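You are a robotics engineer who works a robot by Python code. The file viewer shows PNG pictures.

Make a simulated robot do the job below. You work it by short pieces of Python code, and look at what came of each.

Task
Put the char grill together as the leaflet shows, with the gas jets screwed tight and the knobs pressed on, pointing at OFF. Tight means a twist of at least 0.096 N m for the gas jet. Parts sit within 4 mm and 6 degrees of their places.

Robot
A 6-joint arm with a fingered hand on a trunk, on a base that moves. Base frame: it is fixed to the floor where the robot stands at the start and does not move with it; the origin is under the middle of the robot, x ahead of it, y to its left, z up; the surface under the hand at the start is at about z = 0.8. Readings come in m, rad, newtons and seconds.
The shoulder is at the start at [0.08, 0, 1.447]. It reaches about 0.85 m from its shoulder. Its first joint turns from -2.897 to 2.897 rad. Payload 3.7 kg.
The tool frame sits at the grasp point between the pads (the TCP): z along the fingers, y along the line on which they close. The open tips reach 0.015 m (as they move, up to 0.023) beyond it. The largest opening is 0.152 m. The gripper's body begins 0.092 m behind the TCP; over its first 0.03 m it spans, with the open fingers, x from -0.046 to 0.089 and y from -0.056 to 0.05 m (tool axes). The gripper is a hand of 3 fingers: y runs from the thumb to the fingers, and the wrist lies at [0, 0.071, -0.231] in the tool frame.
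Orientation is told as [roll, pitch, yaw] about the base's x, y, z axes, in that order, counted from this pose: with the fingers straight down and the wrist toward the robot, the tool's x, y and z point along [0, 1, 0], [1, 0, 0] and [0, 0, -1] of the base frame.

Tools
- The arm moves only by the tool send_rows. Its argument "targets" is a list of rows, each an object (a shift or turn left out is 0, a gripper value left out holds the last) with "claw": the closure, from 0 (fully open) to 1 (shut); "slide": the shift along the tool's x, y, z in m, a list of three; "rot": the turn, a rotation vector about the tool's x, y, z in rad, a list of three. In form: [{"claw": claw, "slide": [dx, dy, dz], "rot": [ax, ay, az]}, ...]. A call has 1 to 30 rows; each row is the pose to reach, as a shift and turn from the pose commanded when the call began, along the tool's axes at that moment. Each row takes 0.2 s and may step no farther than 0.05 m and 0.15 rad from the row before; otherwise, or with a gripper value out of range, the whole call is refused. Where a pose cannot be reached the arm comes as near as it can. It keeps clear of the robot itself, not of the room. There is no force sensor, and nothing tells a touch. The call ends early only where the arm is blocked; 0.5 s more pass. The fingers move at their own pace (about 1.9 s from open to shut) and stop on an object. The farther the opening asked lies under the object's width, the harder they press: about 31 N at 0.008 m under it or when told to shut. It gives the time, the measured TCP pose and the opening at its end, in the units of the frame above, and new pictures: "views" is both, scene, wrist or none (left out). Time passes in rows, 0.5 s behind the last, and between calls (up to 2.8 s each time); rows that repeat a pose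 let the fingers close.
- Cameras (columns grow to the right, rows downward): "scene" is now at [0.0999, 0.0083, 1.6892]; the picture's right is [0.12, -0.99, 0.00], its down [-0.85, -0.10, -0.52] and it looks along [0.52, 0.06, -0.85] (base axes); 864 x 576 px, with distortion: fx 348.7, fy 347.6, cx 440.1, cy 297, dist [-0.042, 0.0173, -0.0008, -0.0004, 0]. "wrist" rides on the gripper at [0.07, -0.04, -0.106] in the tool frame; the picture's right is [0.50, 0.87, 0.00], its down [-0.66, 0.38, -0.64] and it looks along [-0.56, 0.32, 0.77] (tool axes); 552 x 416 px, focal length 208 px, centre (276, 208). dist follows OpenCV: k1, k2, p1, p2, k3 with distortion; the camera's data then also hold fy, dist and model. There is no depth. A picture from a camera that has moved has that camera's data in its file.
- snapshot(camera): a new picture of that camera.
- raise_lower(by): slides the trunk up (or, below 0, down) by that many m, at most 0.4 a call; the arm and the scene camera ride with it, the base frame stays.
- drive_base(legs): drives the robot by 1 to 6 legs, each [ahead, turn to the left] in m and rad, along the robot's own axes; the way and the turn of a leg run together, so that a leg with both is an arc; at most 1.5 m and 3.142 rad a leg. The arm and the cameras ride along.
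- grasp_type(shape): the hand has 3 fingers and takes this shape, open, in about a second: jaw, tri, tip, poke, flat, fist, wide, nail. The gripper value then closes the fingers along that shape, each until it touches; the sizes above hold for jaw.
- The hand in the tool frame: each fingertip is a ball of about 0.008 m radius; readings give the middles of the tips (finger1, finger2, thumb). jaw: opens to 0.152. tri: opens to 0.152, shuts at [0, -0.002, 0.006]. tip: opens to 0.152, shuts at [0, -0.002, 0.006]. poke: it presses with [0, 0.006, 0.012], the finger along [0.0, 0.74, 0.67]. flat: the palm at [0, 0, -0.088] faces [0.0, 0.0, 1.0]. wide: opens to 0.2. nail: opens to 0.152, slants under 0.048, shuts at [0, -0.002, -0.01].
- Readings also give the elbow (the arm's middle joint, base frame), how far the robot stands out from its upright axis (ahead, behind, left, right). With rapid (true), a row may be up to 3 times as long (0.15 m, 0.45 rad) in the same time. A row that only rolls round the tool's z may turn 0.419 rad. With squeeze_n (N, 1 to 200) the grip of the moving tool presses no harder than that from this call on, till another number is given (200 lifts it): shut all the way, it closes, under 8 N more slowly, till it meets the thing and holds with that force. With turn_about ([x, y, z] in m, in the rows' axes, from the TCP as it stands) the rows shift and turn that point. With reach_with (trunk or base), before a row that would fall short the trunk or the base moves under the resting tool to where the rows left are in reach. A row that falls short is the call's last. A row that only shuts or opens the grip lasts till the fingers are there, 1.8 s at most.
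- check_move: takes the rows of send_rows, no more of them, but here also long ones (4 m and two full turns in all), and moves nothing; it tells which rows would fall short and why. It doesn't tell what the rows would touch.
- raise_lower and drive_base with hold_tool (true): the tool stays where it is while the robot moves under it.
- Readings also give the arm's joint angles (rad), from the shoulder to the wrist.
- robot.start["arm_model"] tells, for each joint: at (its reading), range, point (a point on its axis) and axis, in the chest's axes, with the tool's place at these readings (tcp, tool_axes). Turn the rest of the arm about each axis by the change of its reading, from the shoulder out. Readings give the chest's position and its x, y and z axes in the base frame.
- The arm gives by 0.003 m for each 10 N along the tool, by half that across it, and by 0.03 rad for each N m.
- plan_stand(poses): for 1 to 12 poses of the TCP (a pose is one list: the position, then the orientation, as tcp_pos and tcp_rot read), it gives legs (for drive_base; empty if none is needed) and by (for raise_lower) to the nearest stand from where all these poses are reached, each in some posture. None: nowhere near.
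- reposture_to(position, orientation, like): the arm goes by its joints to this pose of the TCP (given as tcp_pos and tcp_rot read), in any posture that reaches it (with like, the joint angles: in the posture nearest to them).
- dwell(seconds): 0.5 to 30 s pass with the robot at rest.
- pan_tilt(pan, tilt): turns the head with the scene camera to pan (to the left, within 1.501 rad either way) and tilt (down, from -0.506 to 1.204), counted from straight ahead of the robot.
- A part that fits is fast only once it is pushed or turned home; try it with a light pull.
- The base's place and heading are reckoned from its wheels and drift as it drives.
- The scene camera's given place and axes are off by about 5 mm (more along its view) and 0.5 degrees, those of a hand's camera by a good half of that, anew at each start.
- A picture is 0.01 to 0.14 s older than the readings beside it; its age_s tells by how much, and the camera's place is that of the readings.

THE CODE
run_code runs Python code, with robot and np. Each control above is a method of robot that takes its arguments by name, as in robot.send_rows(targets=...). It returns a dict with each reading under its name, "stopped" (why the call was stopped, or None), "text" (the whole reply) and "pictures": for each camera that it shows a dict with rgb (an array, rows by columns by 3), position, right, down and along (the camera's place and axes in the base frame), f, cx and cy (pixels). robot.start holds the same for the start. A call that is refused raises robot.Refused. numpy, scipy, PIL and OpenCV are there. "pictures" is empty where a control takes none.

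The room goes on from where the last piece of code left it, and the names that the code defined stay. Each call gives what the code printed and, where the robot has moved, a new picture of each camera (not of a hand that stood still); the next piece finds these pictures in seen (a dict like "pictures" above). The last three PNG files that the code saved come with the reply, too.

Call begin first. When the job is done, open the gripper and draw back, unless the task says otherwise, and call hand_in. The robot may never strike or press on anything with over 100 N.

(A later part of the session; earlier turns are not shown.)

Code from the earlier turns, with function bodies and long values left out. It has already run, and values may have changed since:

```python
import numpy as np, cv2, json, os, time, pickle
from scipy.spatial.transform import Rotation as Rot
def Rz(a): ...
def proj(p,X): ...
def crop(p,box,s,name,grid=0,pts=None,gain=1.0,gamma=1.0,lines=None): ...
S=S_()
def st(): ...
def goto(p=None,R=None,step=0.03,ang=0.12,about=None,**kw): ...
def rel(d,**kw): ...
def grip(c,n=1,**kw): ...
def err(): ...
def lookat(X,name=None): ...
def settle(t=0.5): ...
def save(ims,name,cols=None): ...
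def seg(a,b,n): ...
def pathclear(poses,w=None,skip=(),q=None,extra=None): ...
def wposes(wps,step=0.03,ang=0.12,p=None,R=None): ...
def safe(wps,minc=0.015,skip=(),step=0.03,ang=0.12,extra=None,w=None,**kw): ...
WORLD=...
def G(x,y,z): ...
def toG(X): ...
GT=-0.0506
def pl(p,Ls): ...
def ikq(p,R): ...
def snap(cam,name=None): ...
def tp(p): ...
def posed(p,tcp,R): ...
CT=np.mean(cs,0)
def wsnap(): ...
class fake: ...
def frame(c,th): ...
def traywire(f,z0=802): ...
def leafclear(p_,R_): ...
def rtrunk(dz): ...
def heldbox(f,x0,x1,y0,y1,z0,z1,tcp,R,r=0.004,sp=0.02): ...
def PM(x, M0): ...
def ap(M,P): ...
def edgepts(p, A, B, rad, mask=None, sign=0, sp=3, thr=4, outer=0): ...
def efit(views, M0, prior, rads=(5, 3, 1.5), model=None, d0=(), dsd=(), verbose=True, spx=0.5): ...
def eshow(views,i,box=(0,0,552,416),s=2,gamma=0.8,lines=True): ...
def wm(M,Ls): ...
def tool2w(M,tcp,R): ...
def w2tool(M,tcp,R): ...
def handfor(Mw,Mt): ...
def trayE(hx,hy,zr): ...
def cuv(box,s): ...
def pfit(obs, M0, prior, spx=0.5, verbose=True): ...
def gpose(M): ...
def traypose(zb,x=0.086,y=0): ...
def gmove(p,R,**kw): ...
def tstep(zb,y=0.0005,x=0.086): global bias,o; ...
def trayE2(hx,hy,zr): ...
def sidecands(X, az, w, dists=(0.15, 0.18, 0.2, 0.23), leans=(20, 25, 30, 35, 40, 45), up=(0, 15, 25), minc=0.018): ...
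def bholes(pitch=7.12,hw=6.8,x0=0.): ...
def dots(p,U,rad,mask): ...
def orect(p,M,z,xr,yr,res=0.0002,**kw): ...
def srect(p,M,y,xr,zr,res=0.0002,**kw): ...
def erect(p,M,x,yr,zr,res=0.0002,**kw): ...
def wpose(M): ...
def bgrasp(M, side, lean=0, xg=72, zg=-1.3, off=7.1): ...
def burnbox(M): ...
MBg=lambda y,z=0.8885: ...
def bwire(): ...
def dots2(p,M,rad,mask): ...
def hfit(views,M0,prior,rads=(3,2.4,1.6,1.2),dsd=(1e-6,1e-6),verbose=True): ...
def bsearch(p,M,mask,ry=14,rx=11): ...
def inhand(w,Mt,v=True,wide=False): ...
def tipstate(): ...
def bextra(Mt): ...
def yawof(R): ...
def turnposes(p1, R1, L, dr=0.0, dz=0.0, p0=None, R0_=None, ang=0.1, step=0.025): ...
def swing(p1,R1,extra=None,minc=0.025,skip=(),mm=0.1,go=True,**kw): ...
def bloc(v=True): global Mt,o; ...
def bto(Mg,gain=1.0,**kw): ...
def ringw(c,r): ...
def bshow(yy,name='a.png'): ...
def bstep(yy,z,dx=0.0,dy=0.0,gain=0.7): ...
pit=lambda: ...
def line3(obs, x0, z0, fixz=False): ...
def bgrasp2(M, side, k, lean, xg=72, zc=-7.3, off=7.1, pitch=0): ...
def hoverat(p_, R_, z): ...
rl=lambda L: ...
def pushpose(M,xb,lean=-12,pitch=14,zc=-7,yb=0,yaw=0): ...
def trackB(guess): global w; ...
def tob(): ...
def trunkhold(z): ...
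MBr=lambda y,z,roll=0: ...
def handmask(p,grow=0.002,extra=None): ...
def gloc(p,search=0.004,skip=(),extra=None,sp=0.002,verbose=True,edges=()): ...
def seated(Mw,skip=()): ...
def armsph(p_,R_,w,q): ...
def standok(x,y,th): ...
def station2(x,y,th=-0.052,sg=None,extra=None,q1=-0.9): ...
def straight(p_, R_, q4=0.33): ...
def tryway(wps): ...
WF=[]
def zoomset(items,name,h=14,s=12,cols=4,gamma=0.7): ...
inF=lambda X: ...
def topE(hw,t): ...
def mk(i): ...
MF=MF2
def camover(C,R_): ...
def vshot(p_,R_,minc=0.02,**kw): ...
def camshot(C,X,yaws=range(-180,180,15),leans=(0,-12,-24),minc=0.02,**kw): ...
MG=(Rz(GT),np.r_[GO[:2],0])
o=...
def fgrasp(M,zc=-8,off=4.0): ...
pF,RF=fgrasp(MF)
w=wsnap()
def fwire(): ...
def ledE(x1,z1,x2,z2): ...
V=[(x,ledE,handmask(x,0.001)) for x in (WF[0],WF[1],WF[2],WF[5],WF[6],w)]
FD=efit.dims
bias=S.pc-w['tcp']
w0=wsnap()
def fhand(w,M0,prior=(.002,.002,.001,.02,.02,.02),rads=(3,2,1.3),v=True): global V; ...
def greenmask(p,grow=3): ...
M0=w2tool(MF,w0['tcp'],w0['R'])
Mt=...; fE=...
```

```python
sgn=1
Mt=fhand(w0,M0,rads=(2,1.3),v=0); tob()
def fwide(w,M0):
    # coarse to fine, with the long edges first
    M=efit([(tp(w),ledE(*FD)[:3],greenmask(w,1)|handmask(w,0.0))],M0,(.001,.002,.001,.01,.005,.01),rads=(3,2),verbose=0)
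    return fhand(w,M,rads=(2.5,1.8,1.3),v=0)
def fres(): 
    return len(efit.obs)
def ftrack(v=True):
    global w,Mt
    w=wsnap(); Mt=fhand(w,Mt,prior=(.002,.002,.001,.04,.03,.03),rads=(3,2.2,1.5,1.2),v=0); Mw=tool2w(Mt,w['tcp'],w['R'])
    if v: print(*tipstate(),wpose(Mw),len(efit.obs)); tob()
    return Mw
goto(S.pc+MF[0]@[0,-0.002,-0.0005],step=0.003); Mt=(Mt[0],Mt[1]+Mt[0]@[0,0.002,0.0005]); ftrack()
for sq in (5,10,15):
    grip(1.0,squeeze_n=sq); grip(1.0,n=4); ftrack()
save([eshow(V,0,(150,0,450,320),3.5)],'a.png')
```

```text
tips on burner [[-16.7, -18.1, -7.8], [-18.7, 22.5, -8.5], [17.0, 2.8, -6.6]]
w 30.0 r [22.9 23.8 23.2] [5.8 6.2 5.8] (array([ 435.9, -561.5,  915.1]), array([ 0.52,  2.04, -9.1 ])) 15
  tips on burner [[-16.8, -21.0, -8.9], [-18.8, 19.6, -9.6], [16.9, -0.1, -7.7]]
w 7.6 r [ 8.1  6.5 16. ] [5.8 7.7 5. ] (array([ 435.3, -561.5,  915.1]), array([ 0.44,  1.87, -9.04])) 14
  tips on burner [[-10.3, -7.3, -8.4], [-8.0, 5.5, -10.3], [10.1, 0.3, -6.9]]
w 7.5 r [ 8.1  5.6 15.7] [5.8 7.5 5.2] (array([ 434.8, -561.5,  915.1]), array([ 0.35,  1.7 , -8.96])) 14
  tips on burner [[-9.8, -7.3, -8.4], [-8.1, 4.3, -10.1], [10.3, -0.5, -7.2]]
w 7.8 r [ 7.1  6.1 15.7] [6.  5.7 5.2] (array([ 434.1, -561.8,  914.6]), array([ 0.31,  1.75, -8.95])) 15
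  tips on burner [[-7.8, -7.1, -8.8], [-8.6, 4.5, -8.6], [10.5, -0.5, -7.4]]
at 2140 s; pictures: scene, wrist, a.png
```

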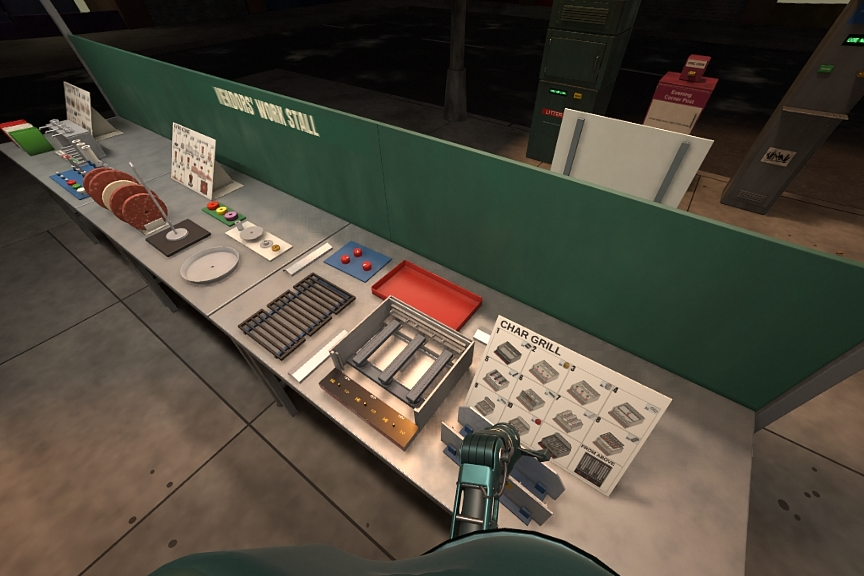

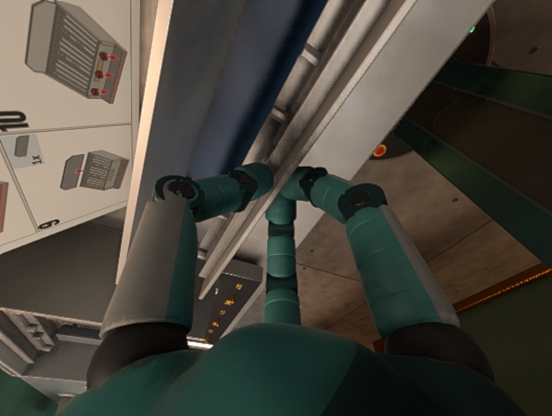

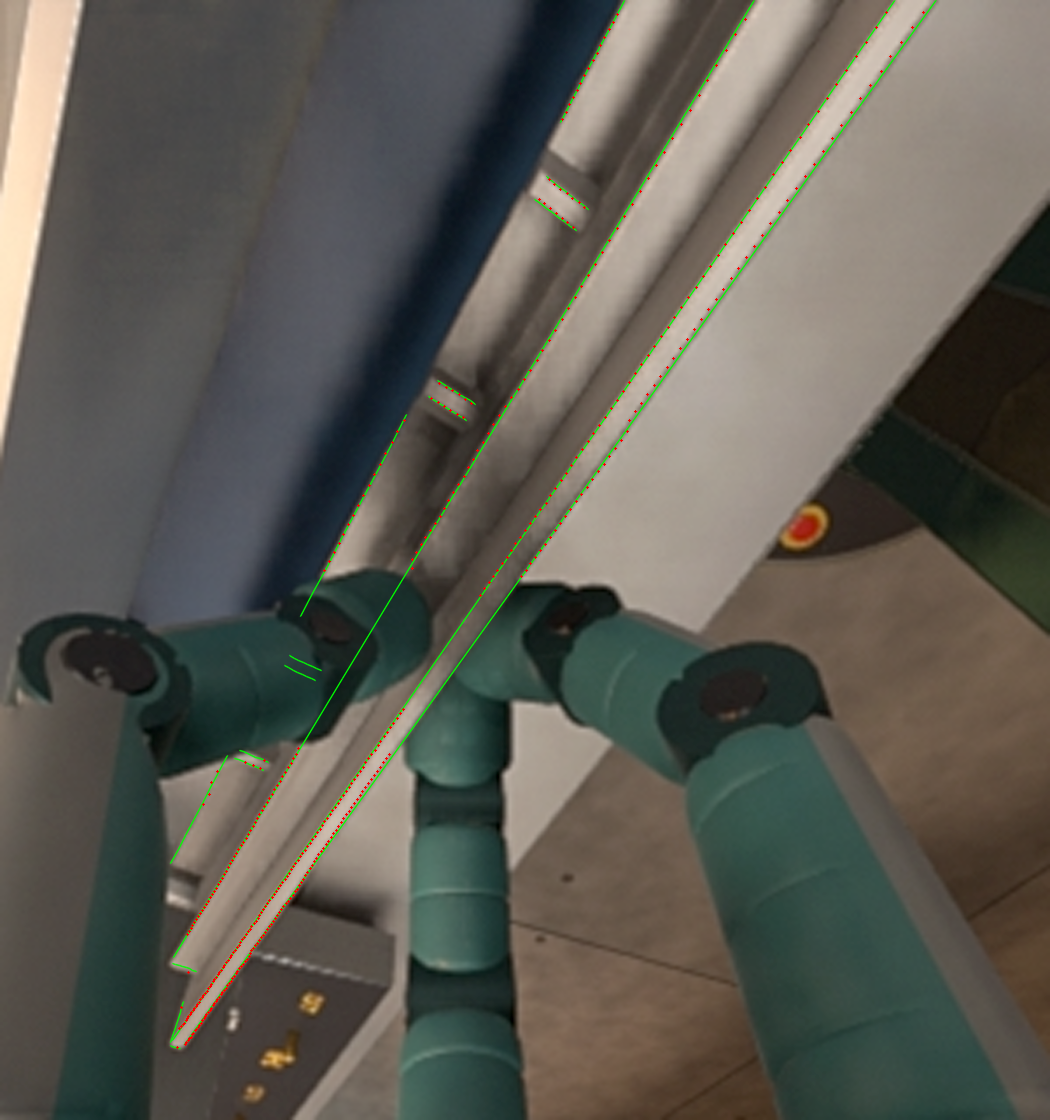

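```python
for dz in (0.002,0.003,0.005,0.008):
    rel([0,0,dz],step=0.003); ftrack()
save([eshow(V,0,(150,0,450,320),3.5)],'a.png')
```

```text
w 7.8 r [ 7.1  6.1 15.7] [6.  5.7 5.2] (array([ 434.4, -561.7,  915.4]), array([ 0.4 ,  1.75, -8.92])) 15
  tips on burner [[-7.9, -7.1, -8.7], [-8.6, 4.6, -8.5], [10.4, -0.5, -7.3]]
w 7.8 r [ 7.1  6.1 15.7] [6.  5.7 5.2] (array([ 435.2, -563.5,  918.6]), array([ 0.76,  2.31, -9.  ])) 14
  tips on burner [[-7.9, -7.1, -8.4], [-8.7, 4.6, -8.2], [10.4, -0.5, -6.9]]
w 7.8 r [ 7.1  6.1 15.7] [6.  5.7 5.2] (array([ 435.3, -562.2,  925. ]), array([ 0.84,  2.3 , -9.02])) 14
  tips on burner [[-7.9, -7.0, -8.1], [-8.6, 4.6, -8.0], [10.4, -0.4, -6.6]]
w 7.8 r [ 7.1  6.1 15.7] [6.  5.7 5.2] (array([ 434.5, -562.2,  932.2]), array([ 0.85,  2.33, -8.98])) 14
  tips on burner [[-7.9, -7.0, -8.0], [-8.6, 4.7, -7.8], [10.4, -0.4, -6.5]]
at 2144 s; pictures: scene, wrist, a.png
```

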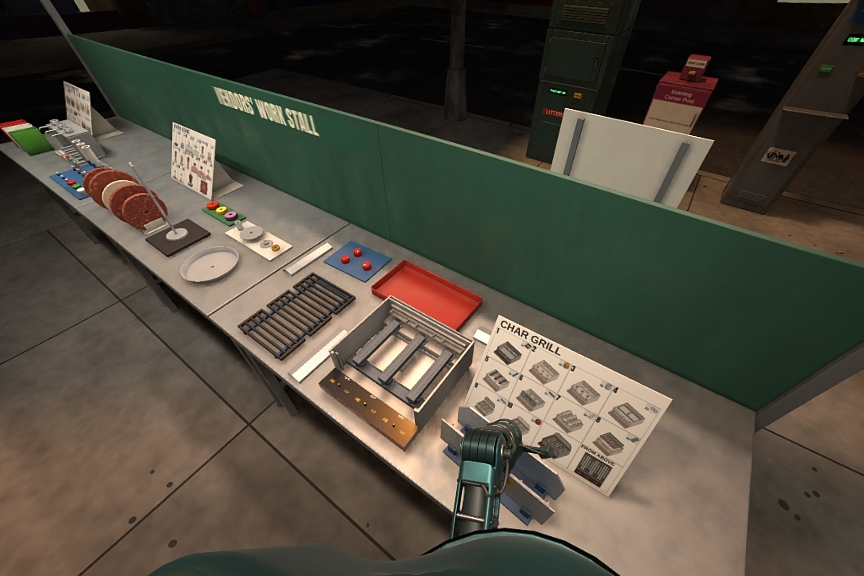

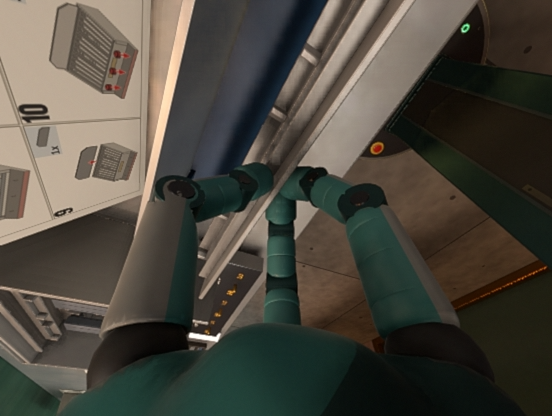

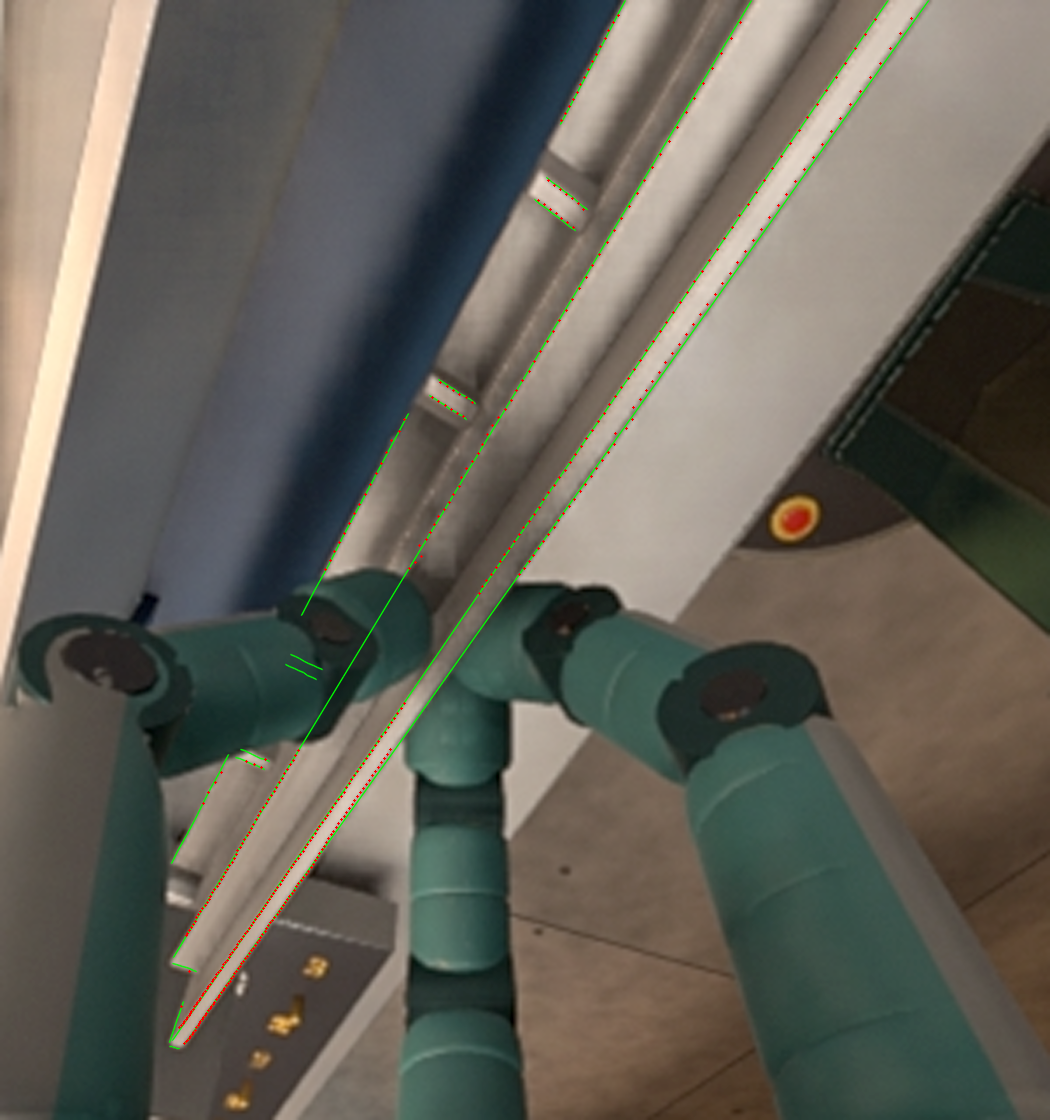

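```python
settle(4); ftrack()
grip(1.0,squeeze_n=25); grip(1.0,n=4); ftrack(); settle(6); ftrack()
rel([0,0,0.025],step=0.005); ftrack(); settle(4); ftrack()
save([eshow(V,0,(150,0,450,320),3.5)],'a.png')
```

```text
w 7.8 r [ 7.1  6.1 15.7] [6.  5.7 5.2] (array([ 434.7, -562.2,  932. ]), array([ 0.88,  2.28, -8.89])) 14
  tips on burner [[-7.9, -7.0, -7.9], [-8.6, 4.7, -7.7], [10.4, -0.4, -6.4]]
w 7.9 r [ 5.8  6.1 14.1] [5.5 5.7 5.6] (array([ 434.8, -561.8,  932.4]), array([ 0.73,  2.06, -9.05])) 13
  tips on burner [[-7.4, -5.6, -7.5], [-8.2, 4.6, -7.9], [9.2, -0.3, -7.0]]
w 7.9 r [ 5.8  6.1 14.1] [5.5 5.7 5.6] (array([ 434.8, -561.9,  932.4]), array([ 0.75,  2.11, -9.05])) 13
  tips on burner [[-7.4, -5.6, -7.6], [-8.2, 4.7, -7.9], [9.2, -0.3, -7.1]]
w 8.2 r [ 5.8  6.1 12.2] [5.5 5.7 3. ] (array([ 433.7, -561.5,  958.8]), array([ 0.69, -2.94, -9.27])) 9
  tips on burner [[-7.6, -5.6, -6.9], [-8.5, 4.7, -7.1], [7.2, 0.4, -5.2]]
w 8.2 r [ 5.8  6.1 12.2] [5.5 5.7 3. ] (array([ 433.6, -561.5,  958.2]), array([ 0.65, -2.76, -9.53])) 9
  tips on burner [[-7.5, -5.6, -6.7], [-8.5, 4.7, -7.0], [7.2, 0.5, -5.0]]
at 2161 s; pictures: scene, wrist, a.png
```

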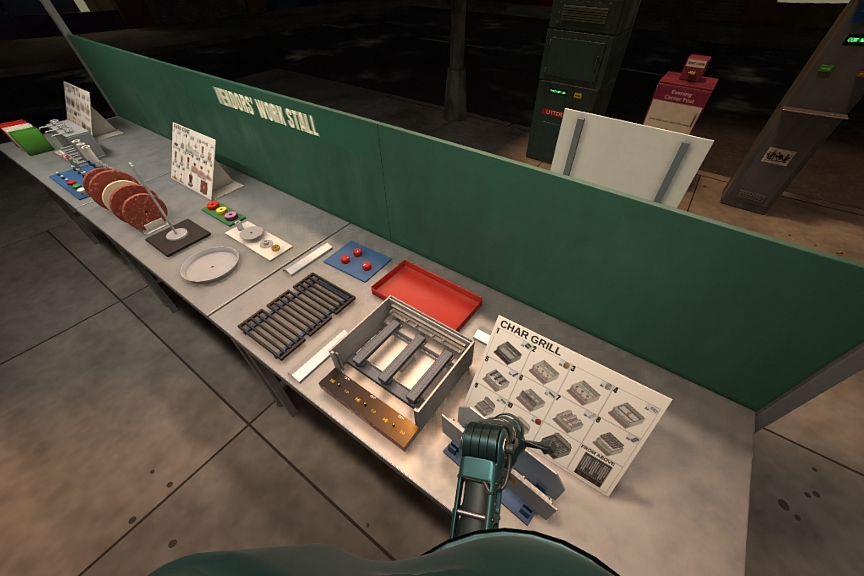

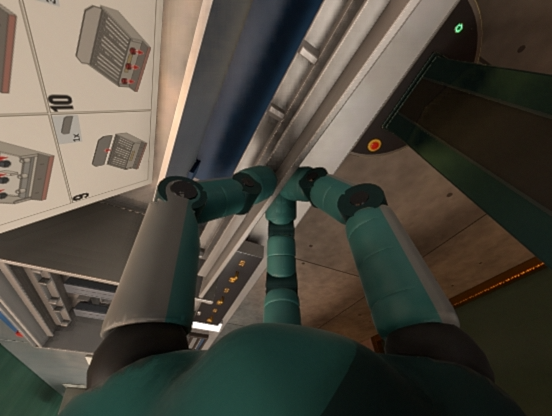

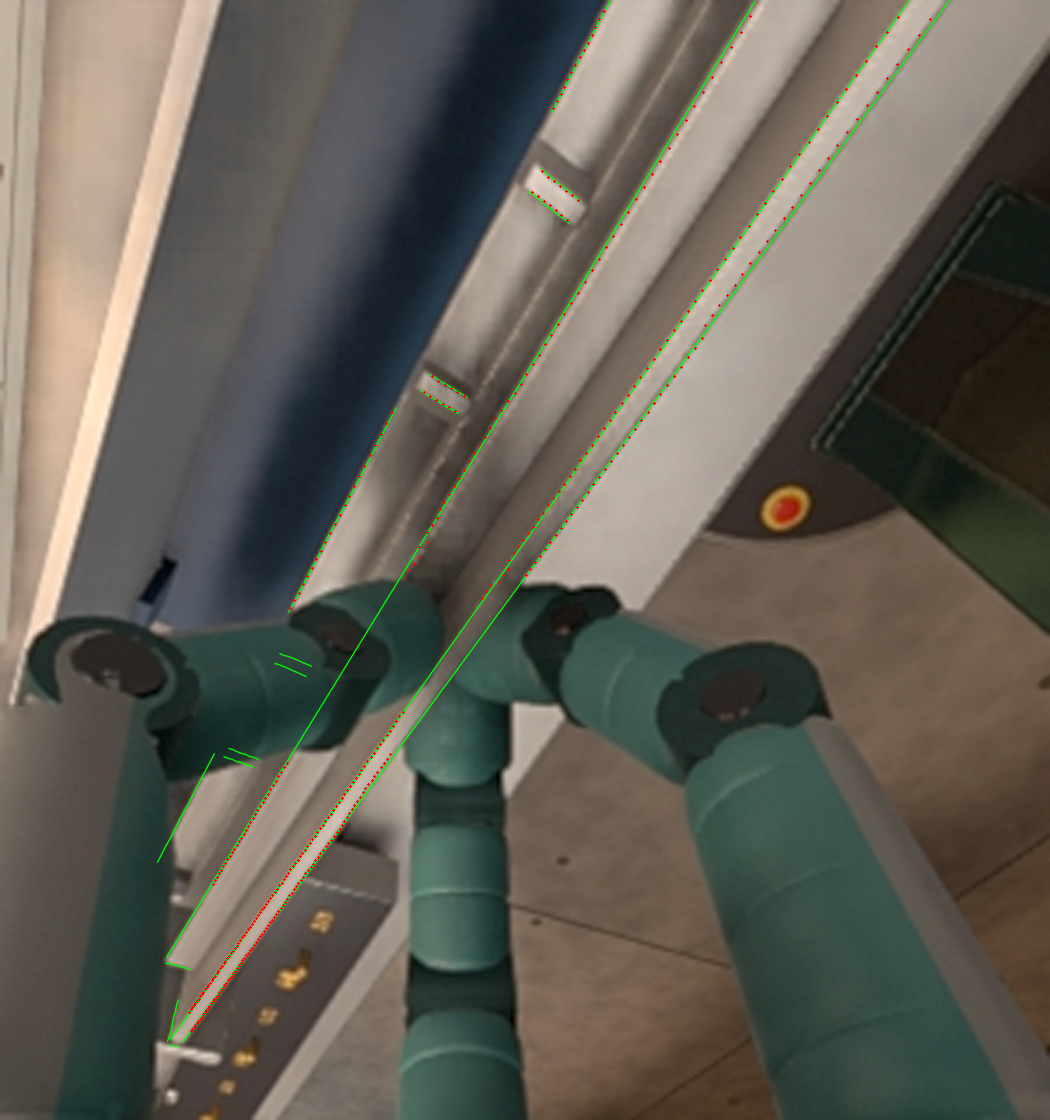

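```python
WORLD.pop('front'); WORLD.pop('frontl')
def fextra(Mt):
    P=[(0,y,z) for y in np.linspace(-150,150,16) for z in (-2.2,-106.2)]+[(0,y,z) for y in (-150,150) for z in (-25,-50,-75)]
    Q=[(17,y,-45) for y in np.linspace(-136,136,14)]
    return np.r_[np.c_[ap(Mt,P),np.full(len(P),0.0022)],np.c_[ap(Mt,Q),np.full(len(Q),0.006)]]
FX=fextra(Mt)
safe([(S.pc+[-0.005,0,0.115],None)],minc=0.006,extra=FX,step=0.01); settle(); ftrack()
p_,R_=handfor((Rz(np.radians(-9)),ap(tool2w(Mt,S.pc,S.Rc),(0,0,0))[0]),Mt); goto(p_,R_,ang=0.02); settle(2); Mw=ftrack(); st()
FX=fextra(Mt)
for b in [(0.08,-0.42),(0.1,-0.36),(0.05,-0.36),(0.06,-0.3)]:
    with fake(*b,-0.05,1.478): print(b,[round(float(ikq(*handfor((Rz(GT+a),G(x,0,z)),Mt))[1]),2) for x,z,a in ((-0.01,1.06,-0.17),(-0.01,1.03,-0.17),(-0.043,1.03,0),(-0.043,0.935,0))])
```

```text
w 8.2 r [ 5.8  6.1 12.2] [5.5 5.7 3. ] (array([ 428.6, -562.1, 1071.2]), array([ 0.33, -2.6 , -9.47])) 9
  tips on burner [[-7.5, -5.7, -6.7], [-8.4, 4.6, -6.9], [7.3, 0.3, -4.9]]
w 8.2 r [ 5.8  6.1 12.2] [5.5 5.7 3. ] (array([ 428.7, -561.5, 1072.3]), array([ 0.14, -0.58, -9.1 ])) 9
  tips on burner [[-7.5, -5.6, -6.4], [-8.4, 4.6, -6.6], [7.3, 0.4, -4.8]]
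t 2167.1 p [ 0.4239 -0.5613  1.0717] rpy [ 0.003  -0.052   3.0032] w 0.0082 q [-0.361  0.045  0.     2.337 -0.302 -1.787 -2.8  ] chest [ 0.0464 -0.6433  1.4787] base [ 0.0464 -0.6433  0.0009]
(0.08, -0.42) [0.23, 0.32, 0.34, 0.46]
(0.1, -0.36) [0.21, 0.31, 0.33, 0.31]
(0.05, -0.36) [0.28, 0.38, 0.34, 0.42]
(0.06, -0.3) [0.28, 0.34, 0.21, 0.31]
at 2167 s; pictures: scene, wrist
```

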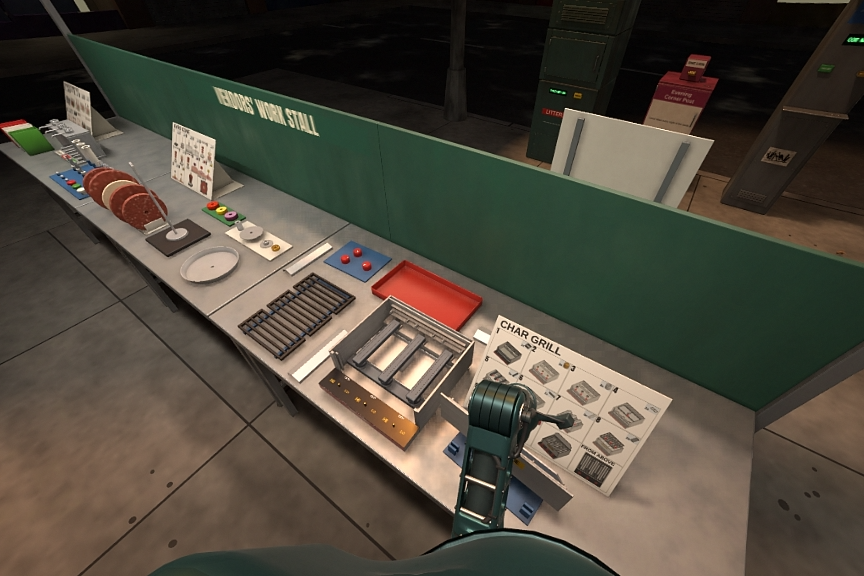

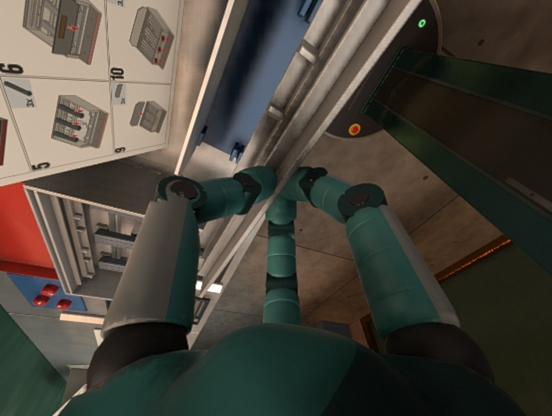

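```python
for x,z,a in ((-0.01,1.07,-0.17),(-0.01,1.05,-0.17),(-0.01,1.03,-0.17),(-0.01,1.03,0.17),(-0.043,1.03,0),(-0.043,1.0,0)):
    q,m=ikq(*handfor((Rz(GT+a),G(x,0,z)),Mt)); print(x,z,a,np.round(q,2),round(m,2))
p_,R_=handfor((Rz(GT-0.12),G(-0.015,0,1.06)),Mt)
ps=wposes([(p_,R_)],0.015,0.05); print(len(ps),pathclear(ps,extra=FX))
```

```text
-0.01 1.07 -0.17 [-0.98  0.9   0.    0.84 -0.59 -1.49 -1.99] 0.52
-0.01 1.05 -0.17 [-0.98  0.9   0.    0.77 -0.59 -1.43 -1.95] 0.58
-0.01 1.03 -0.17 [-0.98  0.91  0.    0.67 -0.6  -1.35 -1.9 ] 0.63
-0.01 1.03 0.17 [-0.96  0.81  0.    0.87 -0.48 -1.26 -2.27] 0.73
-0.043 1.03 0 [-1.03  0.77  0.    0.95 -0.55 -1.41 -2.08] 0.6
-0.043 1.0 0 [-1.03  0.78  0.    0.82 -0.57 -1.3  -2.02] 0.7
25 (0.0177, 'gL', 0.21)
at 2167 s; pictures: none, as the robot has not moved
```

```python
p_,R_=handfor((Rz(GT-0.12),G(-0.015,0,1.065)),Mt); safe([(p_,R_)],minc=0.015,extra=FX,step=0.015,ang=0.05); settle()
def floc(v=True,sp=0.001,search=0.003):
    global o,Mt,w
    w=snap('wrist'); ex=np.r_[FX,np.c_[ap(Mt,[(x,y,z) for y in np.linspace(-150,150,31) for x,z in ((0,-2),(6,-18),(0,-30),(0,-55),(0,-80),(0,-104),(16,-44))]),np.full(217,0.005)]]
    try: o=gloc(w,search=search,extra=ex,sp=sp,verbose=False); F=list(o['F'])
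    except RuntimeError: o=posed(w,(w['tcp']+w['position']-w['R']@CT)/2,w['R']); o['dx']=np.zeros(6); F=[]
    Mt=fhand(o,Mt,prior=(.002,.002,.001,.04,.03,.03),rads=(2.5,1.6,1.2),v=0); Mw=tool2w(Mt,o['tcp'],o['R'])
    g=lambda P:np.round(toG(ap(Mw,P)[0])*1000,1)
    if v: print(F,np.round(o['dx'][:3]*1000,1),'\n   bottom L',g((0,152.25,-108.4)),'R',g((0,-152.25,-108.4)),'top',g((0,0,0)),'rot',gpose(Mw)[1],'tips z',np.round(((S.tips-Mt[1])@Mt[0])[:,2]*1000,1),'in hand',np.round(np.degrees(Rot.from_matrix(Mref[0].T@Mt[0]).as_rotvec()),1))
    return Mw
Mref=Mt; Mw=floc(sp=0.002,search=0.004)
GW3=[np.array([G(x/1000,y/1000,z/1000) for x,y,z in L]) for L in [[(-53,153.7,934.5),(197.5,153.7,934.5)],[(-53,159.5,934.5),(212,159.5,934.5)],[(-53,-154.1,934.5),(197.5,-154.1,934.5)],[(-53,-159.9,934.5),(212,-159.9,934.5)]]]
crop(o,(0,0,552,330),2.5,'a.png',gamma=0.8,lines=pl(o,GW3+wm(Mw,fwire())));
s=lookat(G(-0.02,0,0.95)); u,v=proj(s,G(-0.02,0,0.97))[0]; crop(s,(u-90,v-80,u+90,v+80),6,'b.png',lines=pl(s,GW3+wm(Mw,fwire()[:0]+[np.array([(-1.8,152.25,0),(-1.8,152.25,-108.4),(-1.8,-152.25,-108.4),(-1.8,-152.25,0)])])));
```

```text
['gbM#44', 'gbL#43'] [ 0.9 -0.3  0.2] 
   bottom L [  5.1 151.  957. ] R [ -30.1 -151.5  958.9] top [ -15.1    0.7 1066.3] rot [-0.44 -1.39 -6.63] tips z [-6.3 -6.4 -5. ] in hand [-0.5 -1.5  0. ]
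at 2174 s; pictures: scene, wrist, a.png, b.png
```

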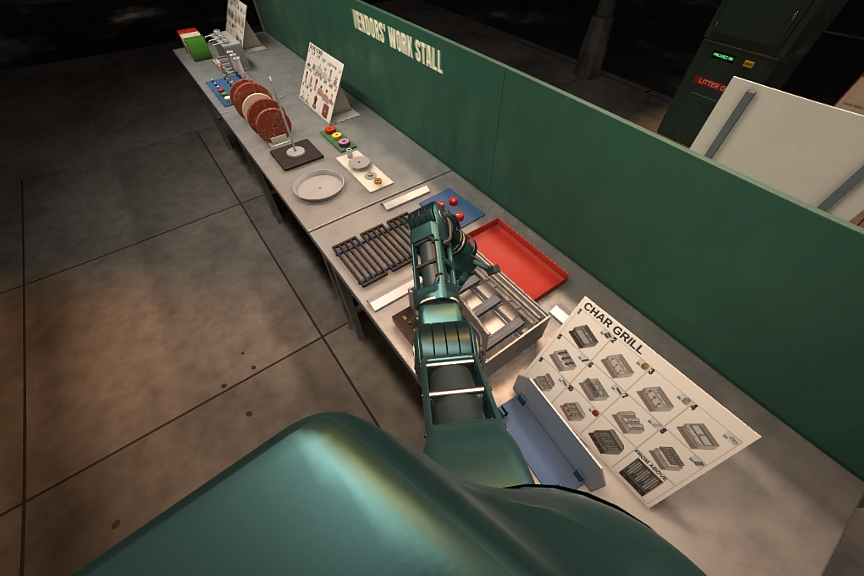

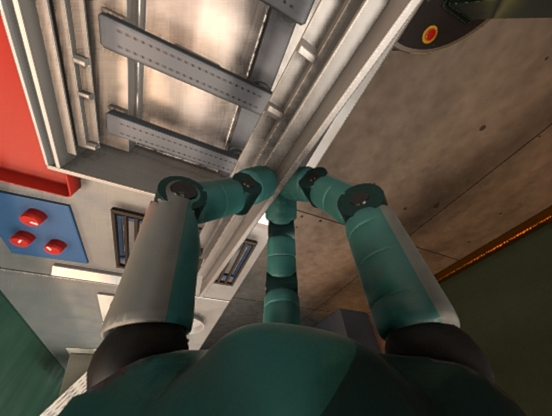

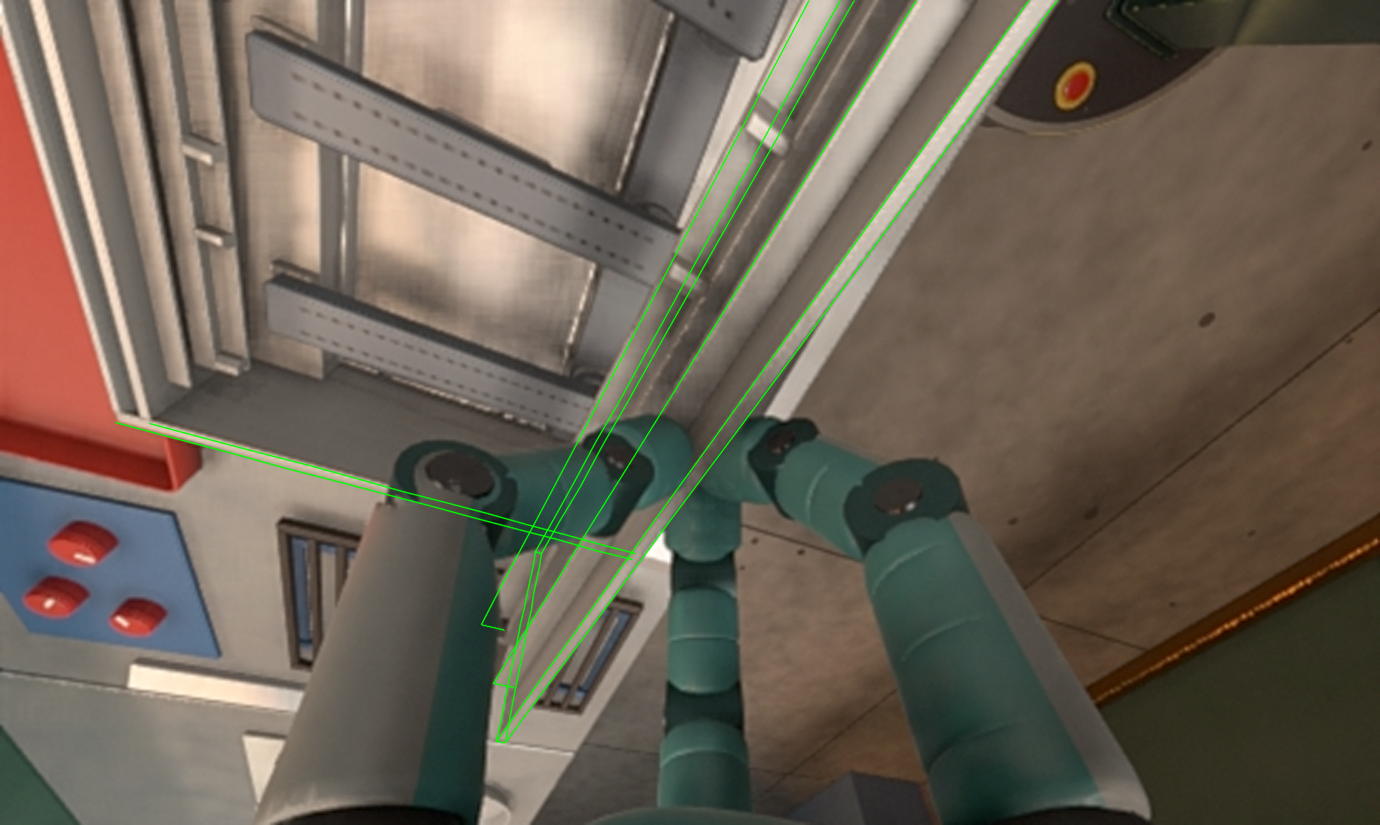

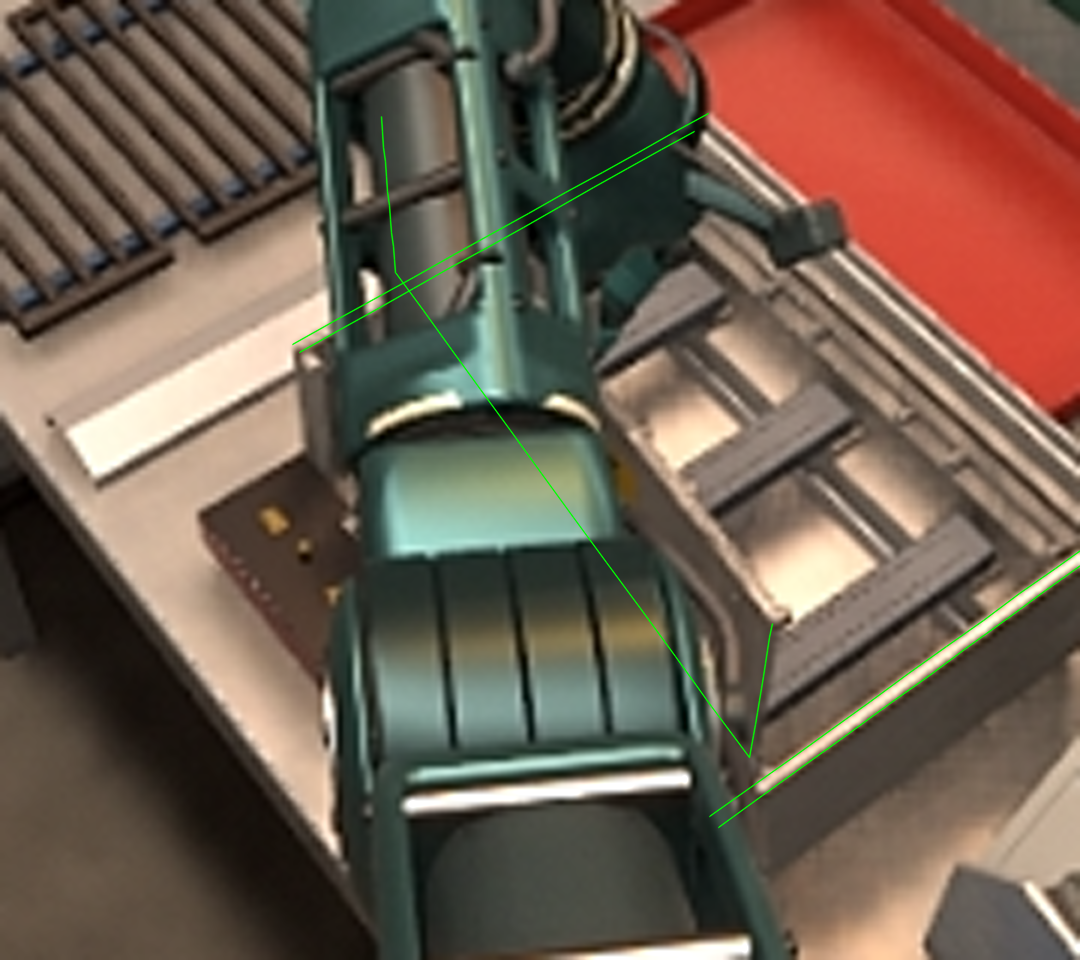

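```python
import inspect,glob,os
import re
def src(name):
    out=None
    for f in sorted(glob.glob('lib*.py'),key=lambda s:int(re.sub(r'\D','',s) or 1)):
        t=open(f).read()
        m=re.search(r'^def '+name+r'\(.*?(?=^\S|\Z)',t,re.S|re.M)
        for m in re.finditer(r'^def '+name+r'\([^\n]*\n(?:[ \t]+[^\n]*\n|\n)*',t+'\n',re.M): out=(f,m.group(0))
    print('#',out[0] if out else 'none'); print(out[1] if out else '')
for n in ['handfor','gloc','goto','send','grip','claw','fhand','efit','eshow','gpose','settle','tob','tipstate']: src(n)
```

```text
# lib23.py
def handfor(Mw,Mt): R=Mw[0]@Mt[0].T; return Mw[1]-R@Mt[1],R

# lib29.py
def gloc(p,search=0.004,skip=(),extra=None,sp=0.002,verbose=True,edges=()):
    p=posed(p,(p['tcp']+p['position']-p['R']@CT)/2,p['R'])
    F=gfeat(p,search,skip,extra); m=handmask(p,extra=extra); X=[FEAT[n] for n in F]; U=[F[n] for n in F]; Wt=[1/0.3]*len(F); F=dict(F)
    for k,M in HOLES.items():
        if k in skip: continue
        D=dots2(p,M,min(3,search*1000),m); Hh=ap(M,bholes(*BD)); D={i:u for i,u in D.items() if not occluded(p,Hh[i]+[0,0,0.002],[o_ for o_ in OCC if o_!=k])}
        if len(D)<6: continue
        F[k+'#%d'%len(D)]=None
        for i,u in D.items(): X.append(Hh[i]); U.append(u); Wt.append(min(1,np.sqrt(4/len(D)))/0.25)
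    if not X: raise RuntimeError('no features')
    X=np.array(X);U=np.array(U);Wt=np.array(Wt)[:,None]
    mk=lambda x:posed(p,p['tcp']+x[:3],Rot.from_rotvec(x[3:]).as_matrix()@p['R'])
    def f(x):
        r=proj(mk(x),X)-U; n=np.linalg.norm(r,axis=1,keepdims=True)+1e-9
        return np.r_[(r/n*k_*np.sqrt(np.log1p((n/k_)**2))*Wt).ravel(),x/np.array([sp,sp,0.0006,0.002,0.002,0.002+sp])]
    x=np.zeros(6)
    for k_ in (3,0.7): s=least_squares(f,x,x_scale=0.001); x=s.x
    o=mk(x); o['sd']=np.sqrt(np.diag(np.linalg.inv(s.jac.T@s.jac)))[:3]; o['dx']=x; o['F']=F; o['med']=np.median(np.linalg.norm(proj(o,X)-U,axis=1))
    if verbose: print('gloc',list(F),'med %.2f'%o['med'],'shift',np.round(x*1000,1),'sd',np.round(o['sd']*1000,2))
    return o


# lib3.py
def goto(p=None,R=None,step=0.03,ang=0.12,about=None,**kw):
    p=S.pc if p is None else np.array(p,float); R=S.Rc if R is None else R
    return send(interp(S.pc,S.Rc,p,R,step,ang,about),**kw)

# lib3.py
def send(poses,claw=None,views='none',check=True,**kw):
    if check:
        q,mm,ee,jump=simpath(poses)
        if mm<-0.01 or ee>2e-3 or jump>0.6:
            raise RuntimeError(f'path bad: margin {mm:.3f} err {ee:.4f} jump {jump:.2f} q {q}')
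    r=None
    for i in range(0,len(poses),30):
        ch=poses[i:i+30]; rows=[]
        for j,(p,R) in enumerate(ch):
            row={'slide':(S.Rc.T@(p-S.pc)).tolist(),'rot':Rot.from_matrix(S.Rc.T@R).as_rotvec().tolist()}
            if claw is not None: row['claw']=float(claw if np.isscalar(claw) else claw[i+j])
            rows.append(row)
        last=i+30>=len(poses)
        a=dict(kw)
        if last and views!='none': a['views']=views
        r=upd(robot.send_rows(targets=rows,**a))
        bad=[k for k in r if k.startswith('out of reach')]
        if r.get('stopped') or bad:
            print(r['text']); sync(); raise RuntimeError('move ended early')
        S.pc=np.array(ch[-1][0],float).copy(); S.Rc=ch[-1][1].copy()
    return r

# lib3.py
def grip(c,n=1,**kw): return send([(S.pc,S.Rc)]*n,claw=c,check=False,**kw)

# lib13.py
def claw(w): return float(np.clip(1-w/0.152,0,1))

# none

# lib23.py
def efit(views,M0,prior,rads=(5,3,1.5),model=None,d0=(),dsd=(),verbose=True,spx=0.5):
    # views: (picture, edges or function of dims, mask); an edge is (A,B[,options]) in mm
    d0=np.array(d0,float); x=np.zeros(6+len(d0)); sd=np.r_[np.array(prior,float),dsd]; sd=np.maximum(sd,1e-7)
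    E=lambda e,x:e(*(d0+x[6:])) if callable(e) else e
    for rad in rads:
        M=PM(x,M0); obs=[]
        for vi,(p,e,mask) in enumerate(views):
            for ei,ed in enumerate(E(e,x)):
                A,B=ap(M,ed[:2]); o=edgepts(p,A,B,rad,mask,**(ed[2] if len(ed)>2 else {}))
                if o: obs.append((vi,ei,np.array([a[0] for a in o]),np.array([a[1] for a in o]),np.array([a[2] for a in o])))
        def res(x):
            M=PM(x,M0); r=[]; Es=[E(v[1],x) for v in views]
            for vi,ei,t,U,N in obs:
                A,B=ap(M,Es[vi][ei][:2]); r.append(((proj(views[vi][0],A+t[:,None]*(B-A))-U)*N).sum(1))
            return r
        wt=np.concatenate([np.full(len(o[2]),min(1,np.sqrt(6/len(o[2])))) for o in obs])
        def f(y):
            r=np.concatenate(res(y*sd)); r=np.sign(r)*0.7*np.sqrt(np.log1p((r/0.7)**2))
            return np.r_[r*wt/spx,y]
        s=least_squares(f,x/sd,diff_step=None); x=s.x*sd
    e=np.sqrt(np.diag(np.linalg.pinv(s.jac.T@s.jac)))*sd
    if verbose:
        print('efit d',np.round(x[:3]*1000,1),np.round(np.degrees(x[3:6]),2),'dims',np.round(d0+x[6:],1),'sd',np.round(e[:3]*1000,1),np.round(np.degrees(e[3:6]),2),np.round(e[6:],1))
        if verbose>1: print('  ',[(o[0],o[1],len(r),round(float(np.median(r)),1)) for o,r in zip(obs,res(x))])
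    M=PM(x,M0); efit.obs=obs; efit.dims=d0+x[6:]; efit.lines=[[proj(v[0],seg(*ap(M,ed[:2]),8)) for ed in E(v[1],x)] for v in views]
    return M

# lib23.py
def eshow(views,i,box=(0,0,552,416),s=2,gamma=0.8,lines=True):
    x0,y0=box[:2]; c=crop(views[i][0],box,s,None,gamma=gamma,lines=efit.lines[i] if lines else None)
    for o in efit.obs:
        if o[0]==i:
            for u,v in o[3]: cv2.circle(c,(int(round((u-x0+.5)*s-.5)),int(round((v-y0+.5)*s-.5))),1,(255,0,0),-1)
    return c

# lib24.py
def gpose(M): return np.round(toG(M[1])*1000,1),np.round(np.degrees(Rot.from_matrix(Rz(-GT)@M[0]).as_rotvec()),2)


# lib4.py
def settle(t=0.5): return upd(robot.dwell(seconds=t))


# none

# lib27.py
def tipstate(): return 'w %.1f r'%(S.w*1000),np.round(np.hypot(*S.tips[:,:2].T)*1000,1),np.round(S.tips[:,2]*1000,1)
at 2174 s; pictures: none, as the robot has not moved
```

```python
Mw=floc()
print(tipstate(), np.round(S.q,2), S.chest)
save('a.png',crop(o,(0,0,552,416),2,None,gamma=0.8,lines=efit.lines[0]))
```

```text
['gbM#44', 'gbL#43'] [ 0.8 -0.2  0.2] 
   bottom L [  5.2 151.3 958.1] R [ -29.9 -151.2  958.1] top [ -15.1    0.4 1066.5] rot [-0.09 -1.48 -6.62] tips z [-6.3 -6.4 -5.1] in hand [-0.2 -1.5  0.1]
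('w 8.3 r', array([ 5.8,  6.1, 12.2]), array([5.5, 5.7, 3. ])) [-0.99  0.86  0.    0.91 -0.57 -1.48 -2.04] [ 0.0466 -0.6435  1.478 ]
Traceback (most recent call last):
  File "code220", line 3, in <module>
    save('a.png',crop(o,(0,0,552,416),2,None,gamma=0.8,lines=efit.lines[0]))
    ~~~~^^^^^^^^^^^^^^^^^^^^^^^^^^^^^^^^^^^^^^^^^^^^^^^^^^^^^^^^^^^^^^^^^^^^
AttributeError: 'str' object has no attribute 'shape'
at 2174 s; pictures: none, as the robot has not moved
```

```python
def GP(x,y,z,yaw=0,pitch=0,roll=0): return (MG[0]@Rot.from_rotvec(np.radians([roll,pitch,yaw])).as_matrix(), G(x/1000,y/1000,z/1000))
bto(GP(-15,-0.2,1050,-6.6),step=0.01); settle(); Mw=floc()
save([crop(o,(0,0,552,416),2,None,gamma=0.8,lines=efit.lines[0])],'a.png')
```

```text
['gbM#44', 'gbL#40'] [ 0.8 -0.3  0.2] 
   bottom L [  6.2 150.  941.1] R [ -32.2 -152.1  939.5] top [ -14.1   -1.5 1048.7] rot [ 0.26 -0.58 -7.26] tips z [-6.2 -6.4 -5.3] in hand [ 0.3 -2.2 -0.2]
at 2176 s; pictures: scene, wrist, a.png
```

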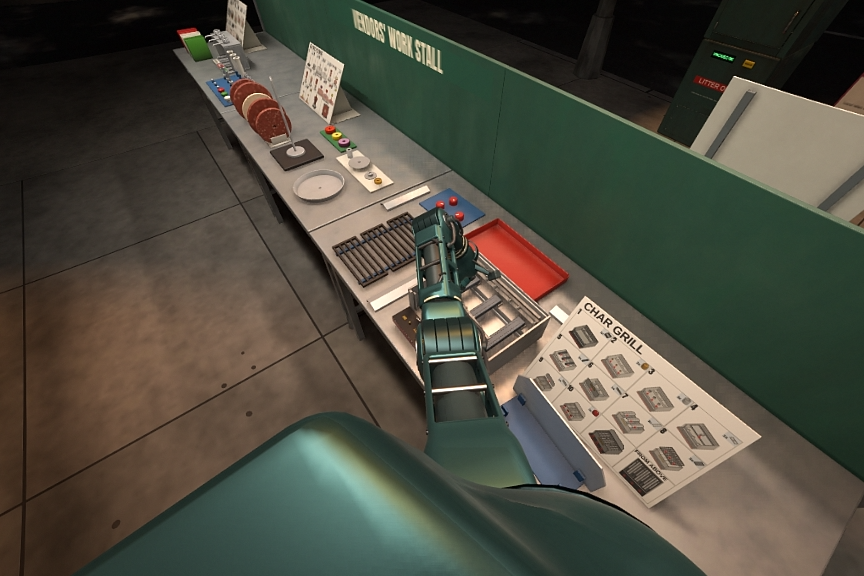

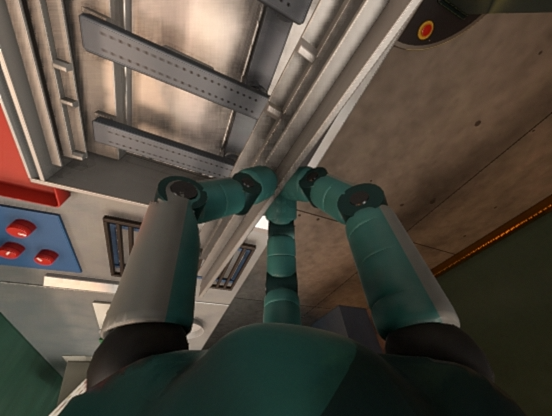

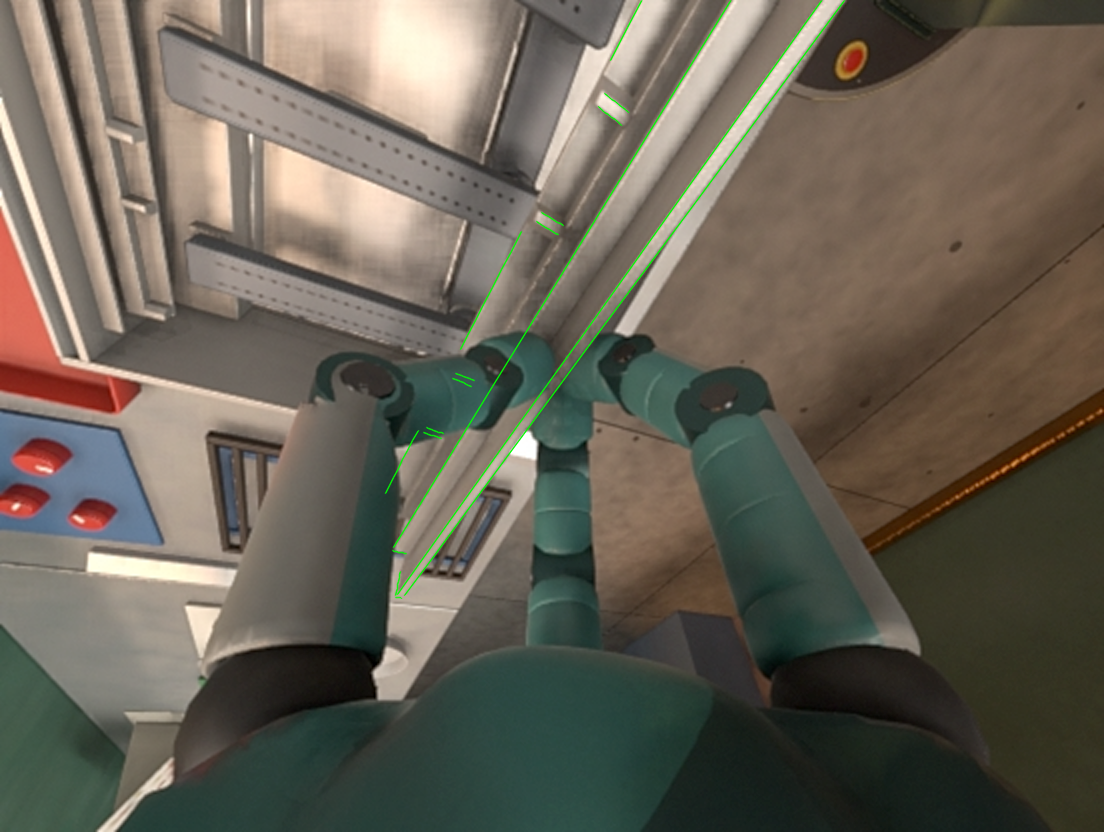

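```python
goto(S.pc+MG[0]@[0,0.0010,0],Rz(np.radians(0.7))@S.Rc); settle(); Mw=floc()
s_=snap('scene')
c=proj(s_,G(-0.03,-0.152,0.94)[None])[0]; box=(c[0]-40,c[1]-50,c[0]+40,c[1]+30)
L=[proj(s_,seg(*ap(Mw,e),6)) for e in [((0,-152.25,0),(0,-152.25,-108.4)),((0,-152.25,-108.4),(0,152.25,-108.4))]]+[proj(s_,seg(G(-0.05,y,0.9345),G(0.2,y,0.9345),6)) for y in (-0.1541,-0.1597)]
save([crop(s_,box,9,None),crop(s_,box,9,None,lines=L)],'a.png')
```

```text
['gbM#44', 'gbL#41'] [ 1.  -0.2  0.4] 
   bottom L [  3.7 150.9 940.8] R [ -29.6 -151.8  941. ] top [ -13.9   -0.3 1049.3] rot [-0.06 -0.49 -6.28] tips z [-6.3 -6.5 -5.3] in hand [ 0.2 -2.2 -0.2]
at 2177 s; pictures: scene, wrist, a.png
```

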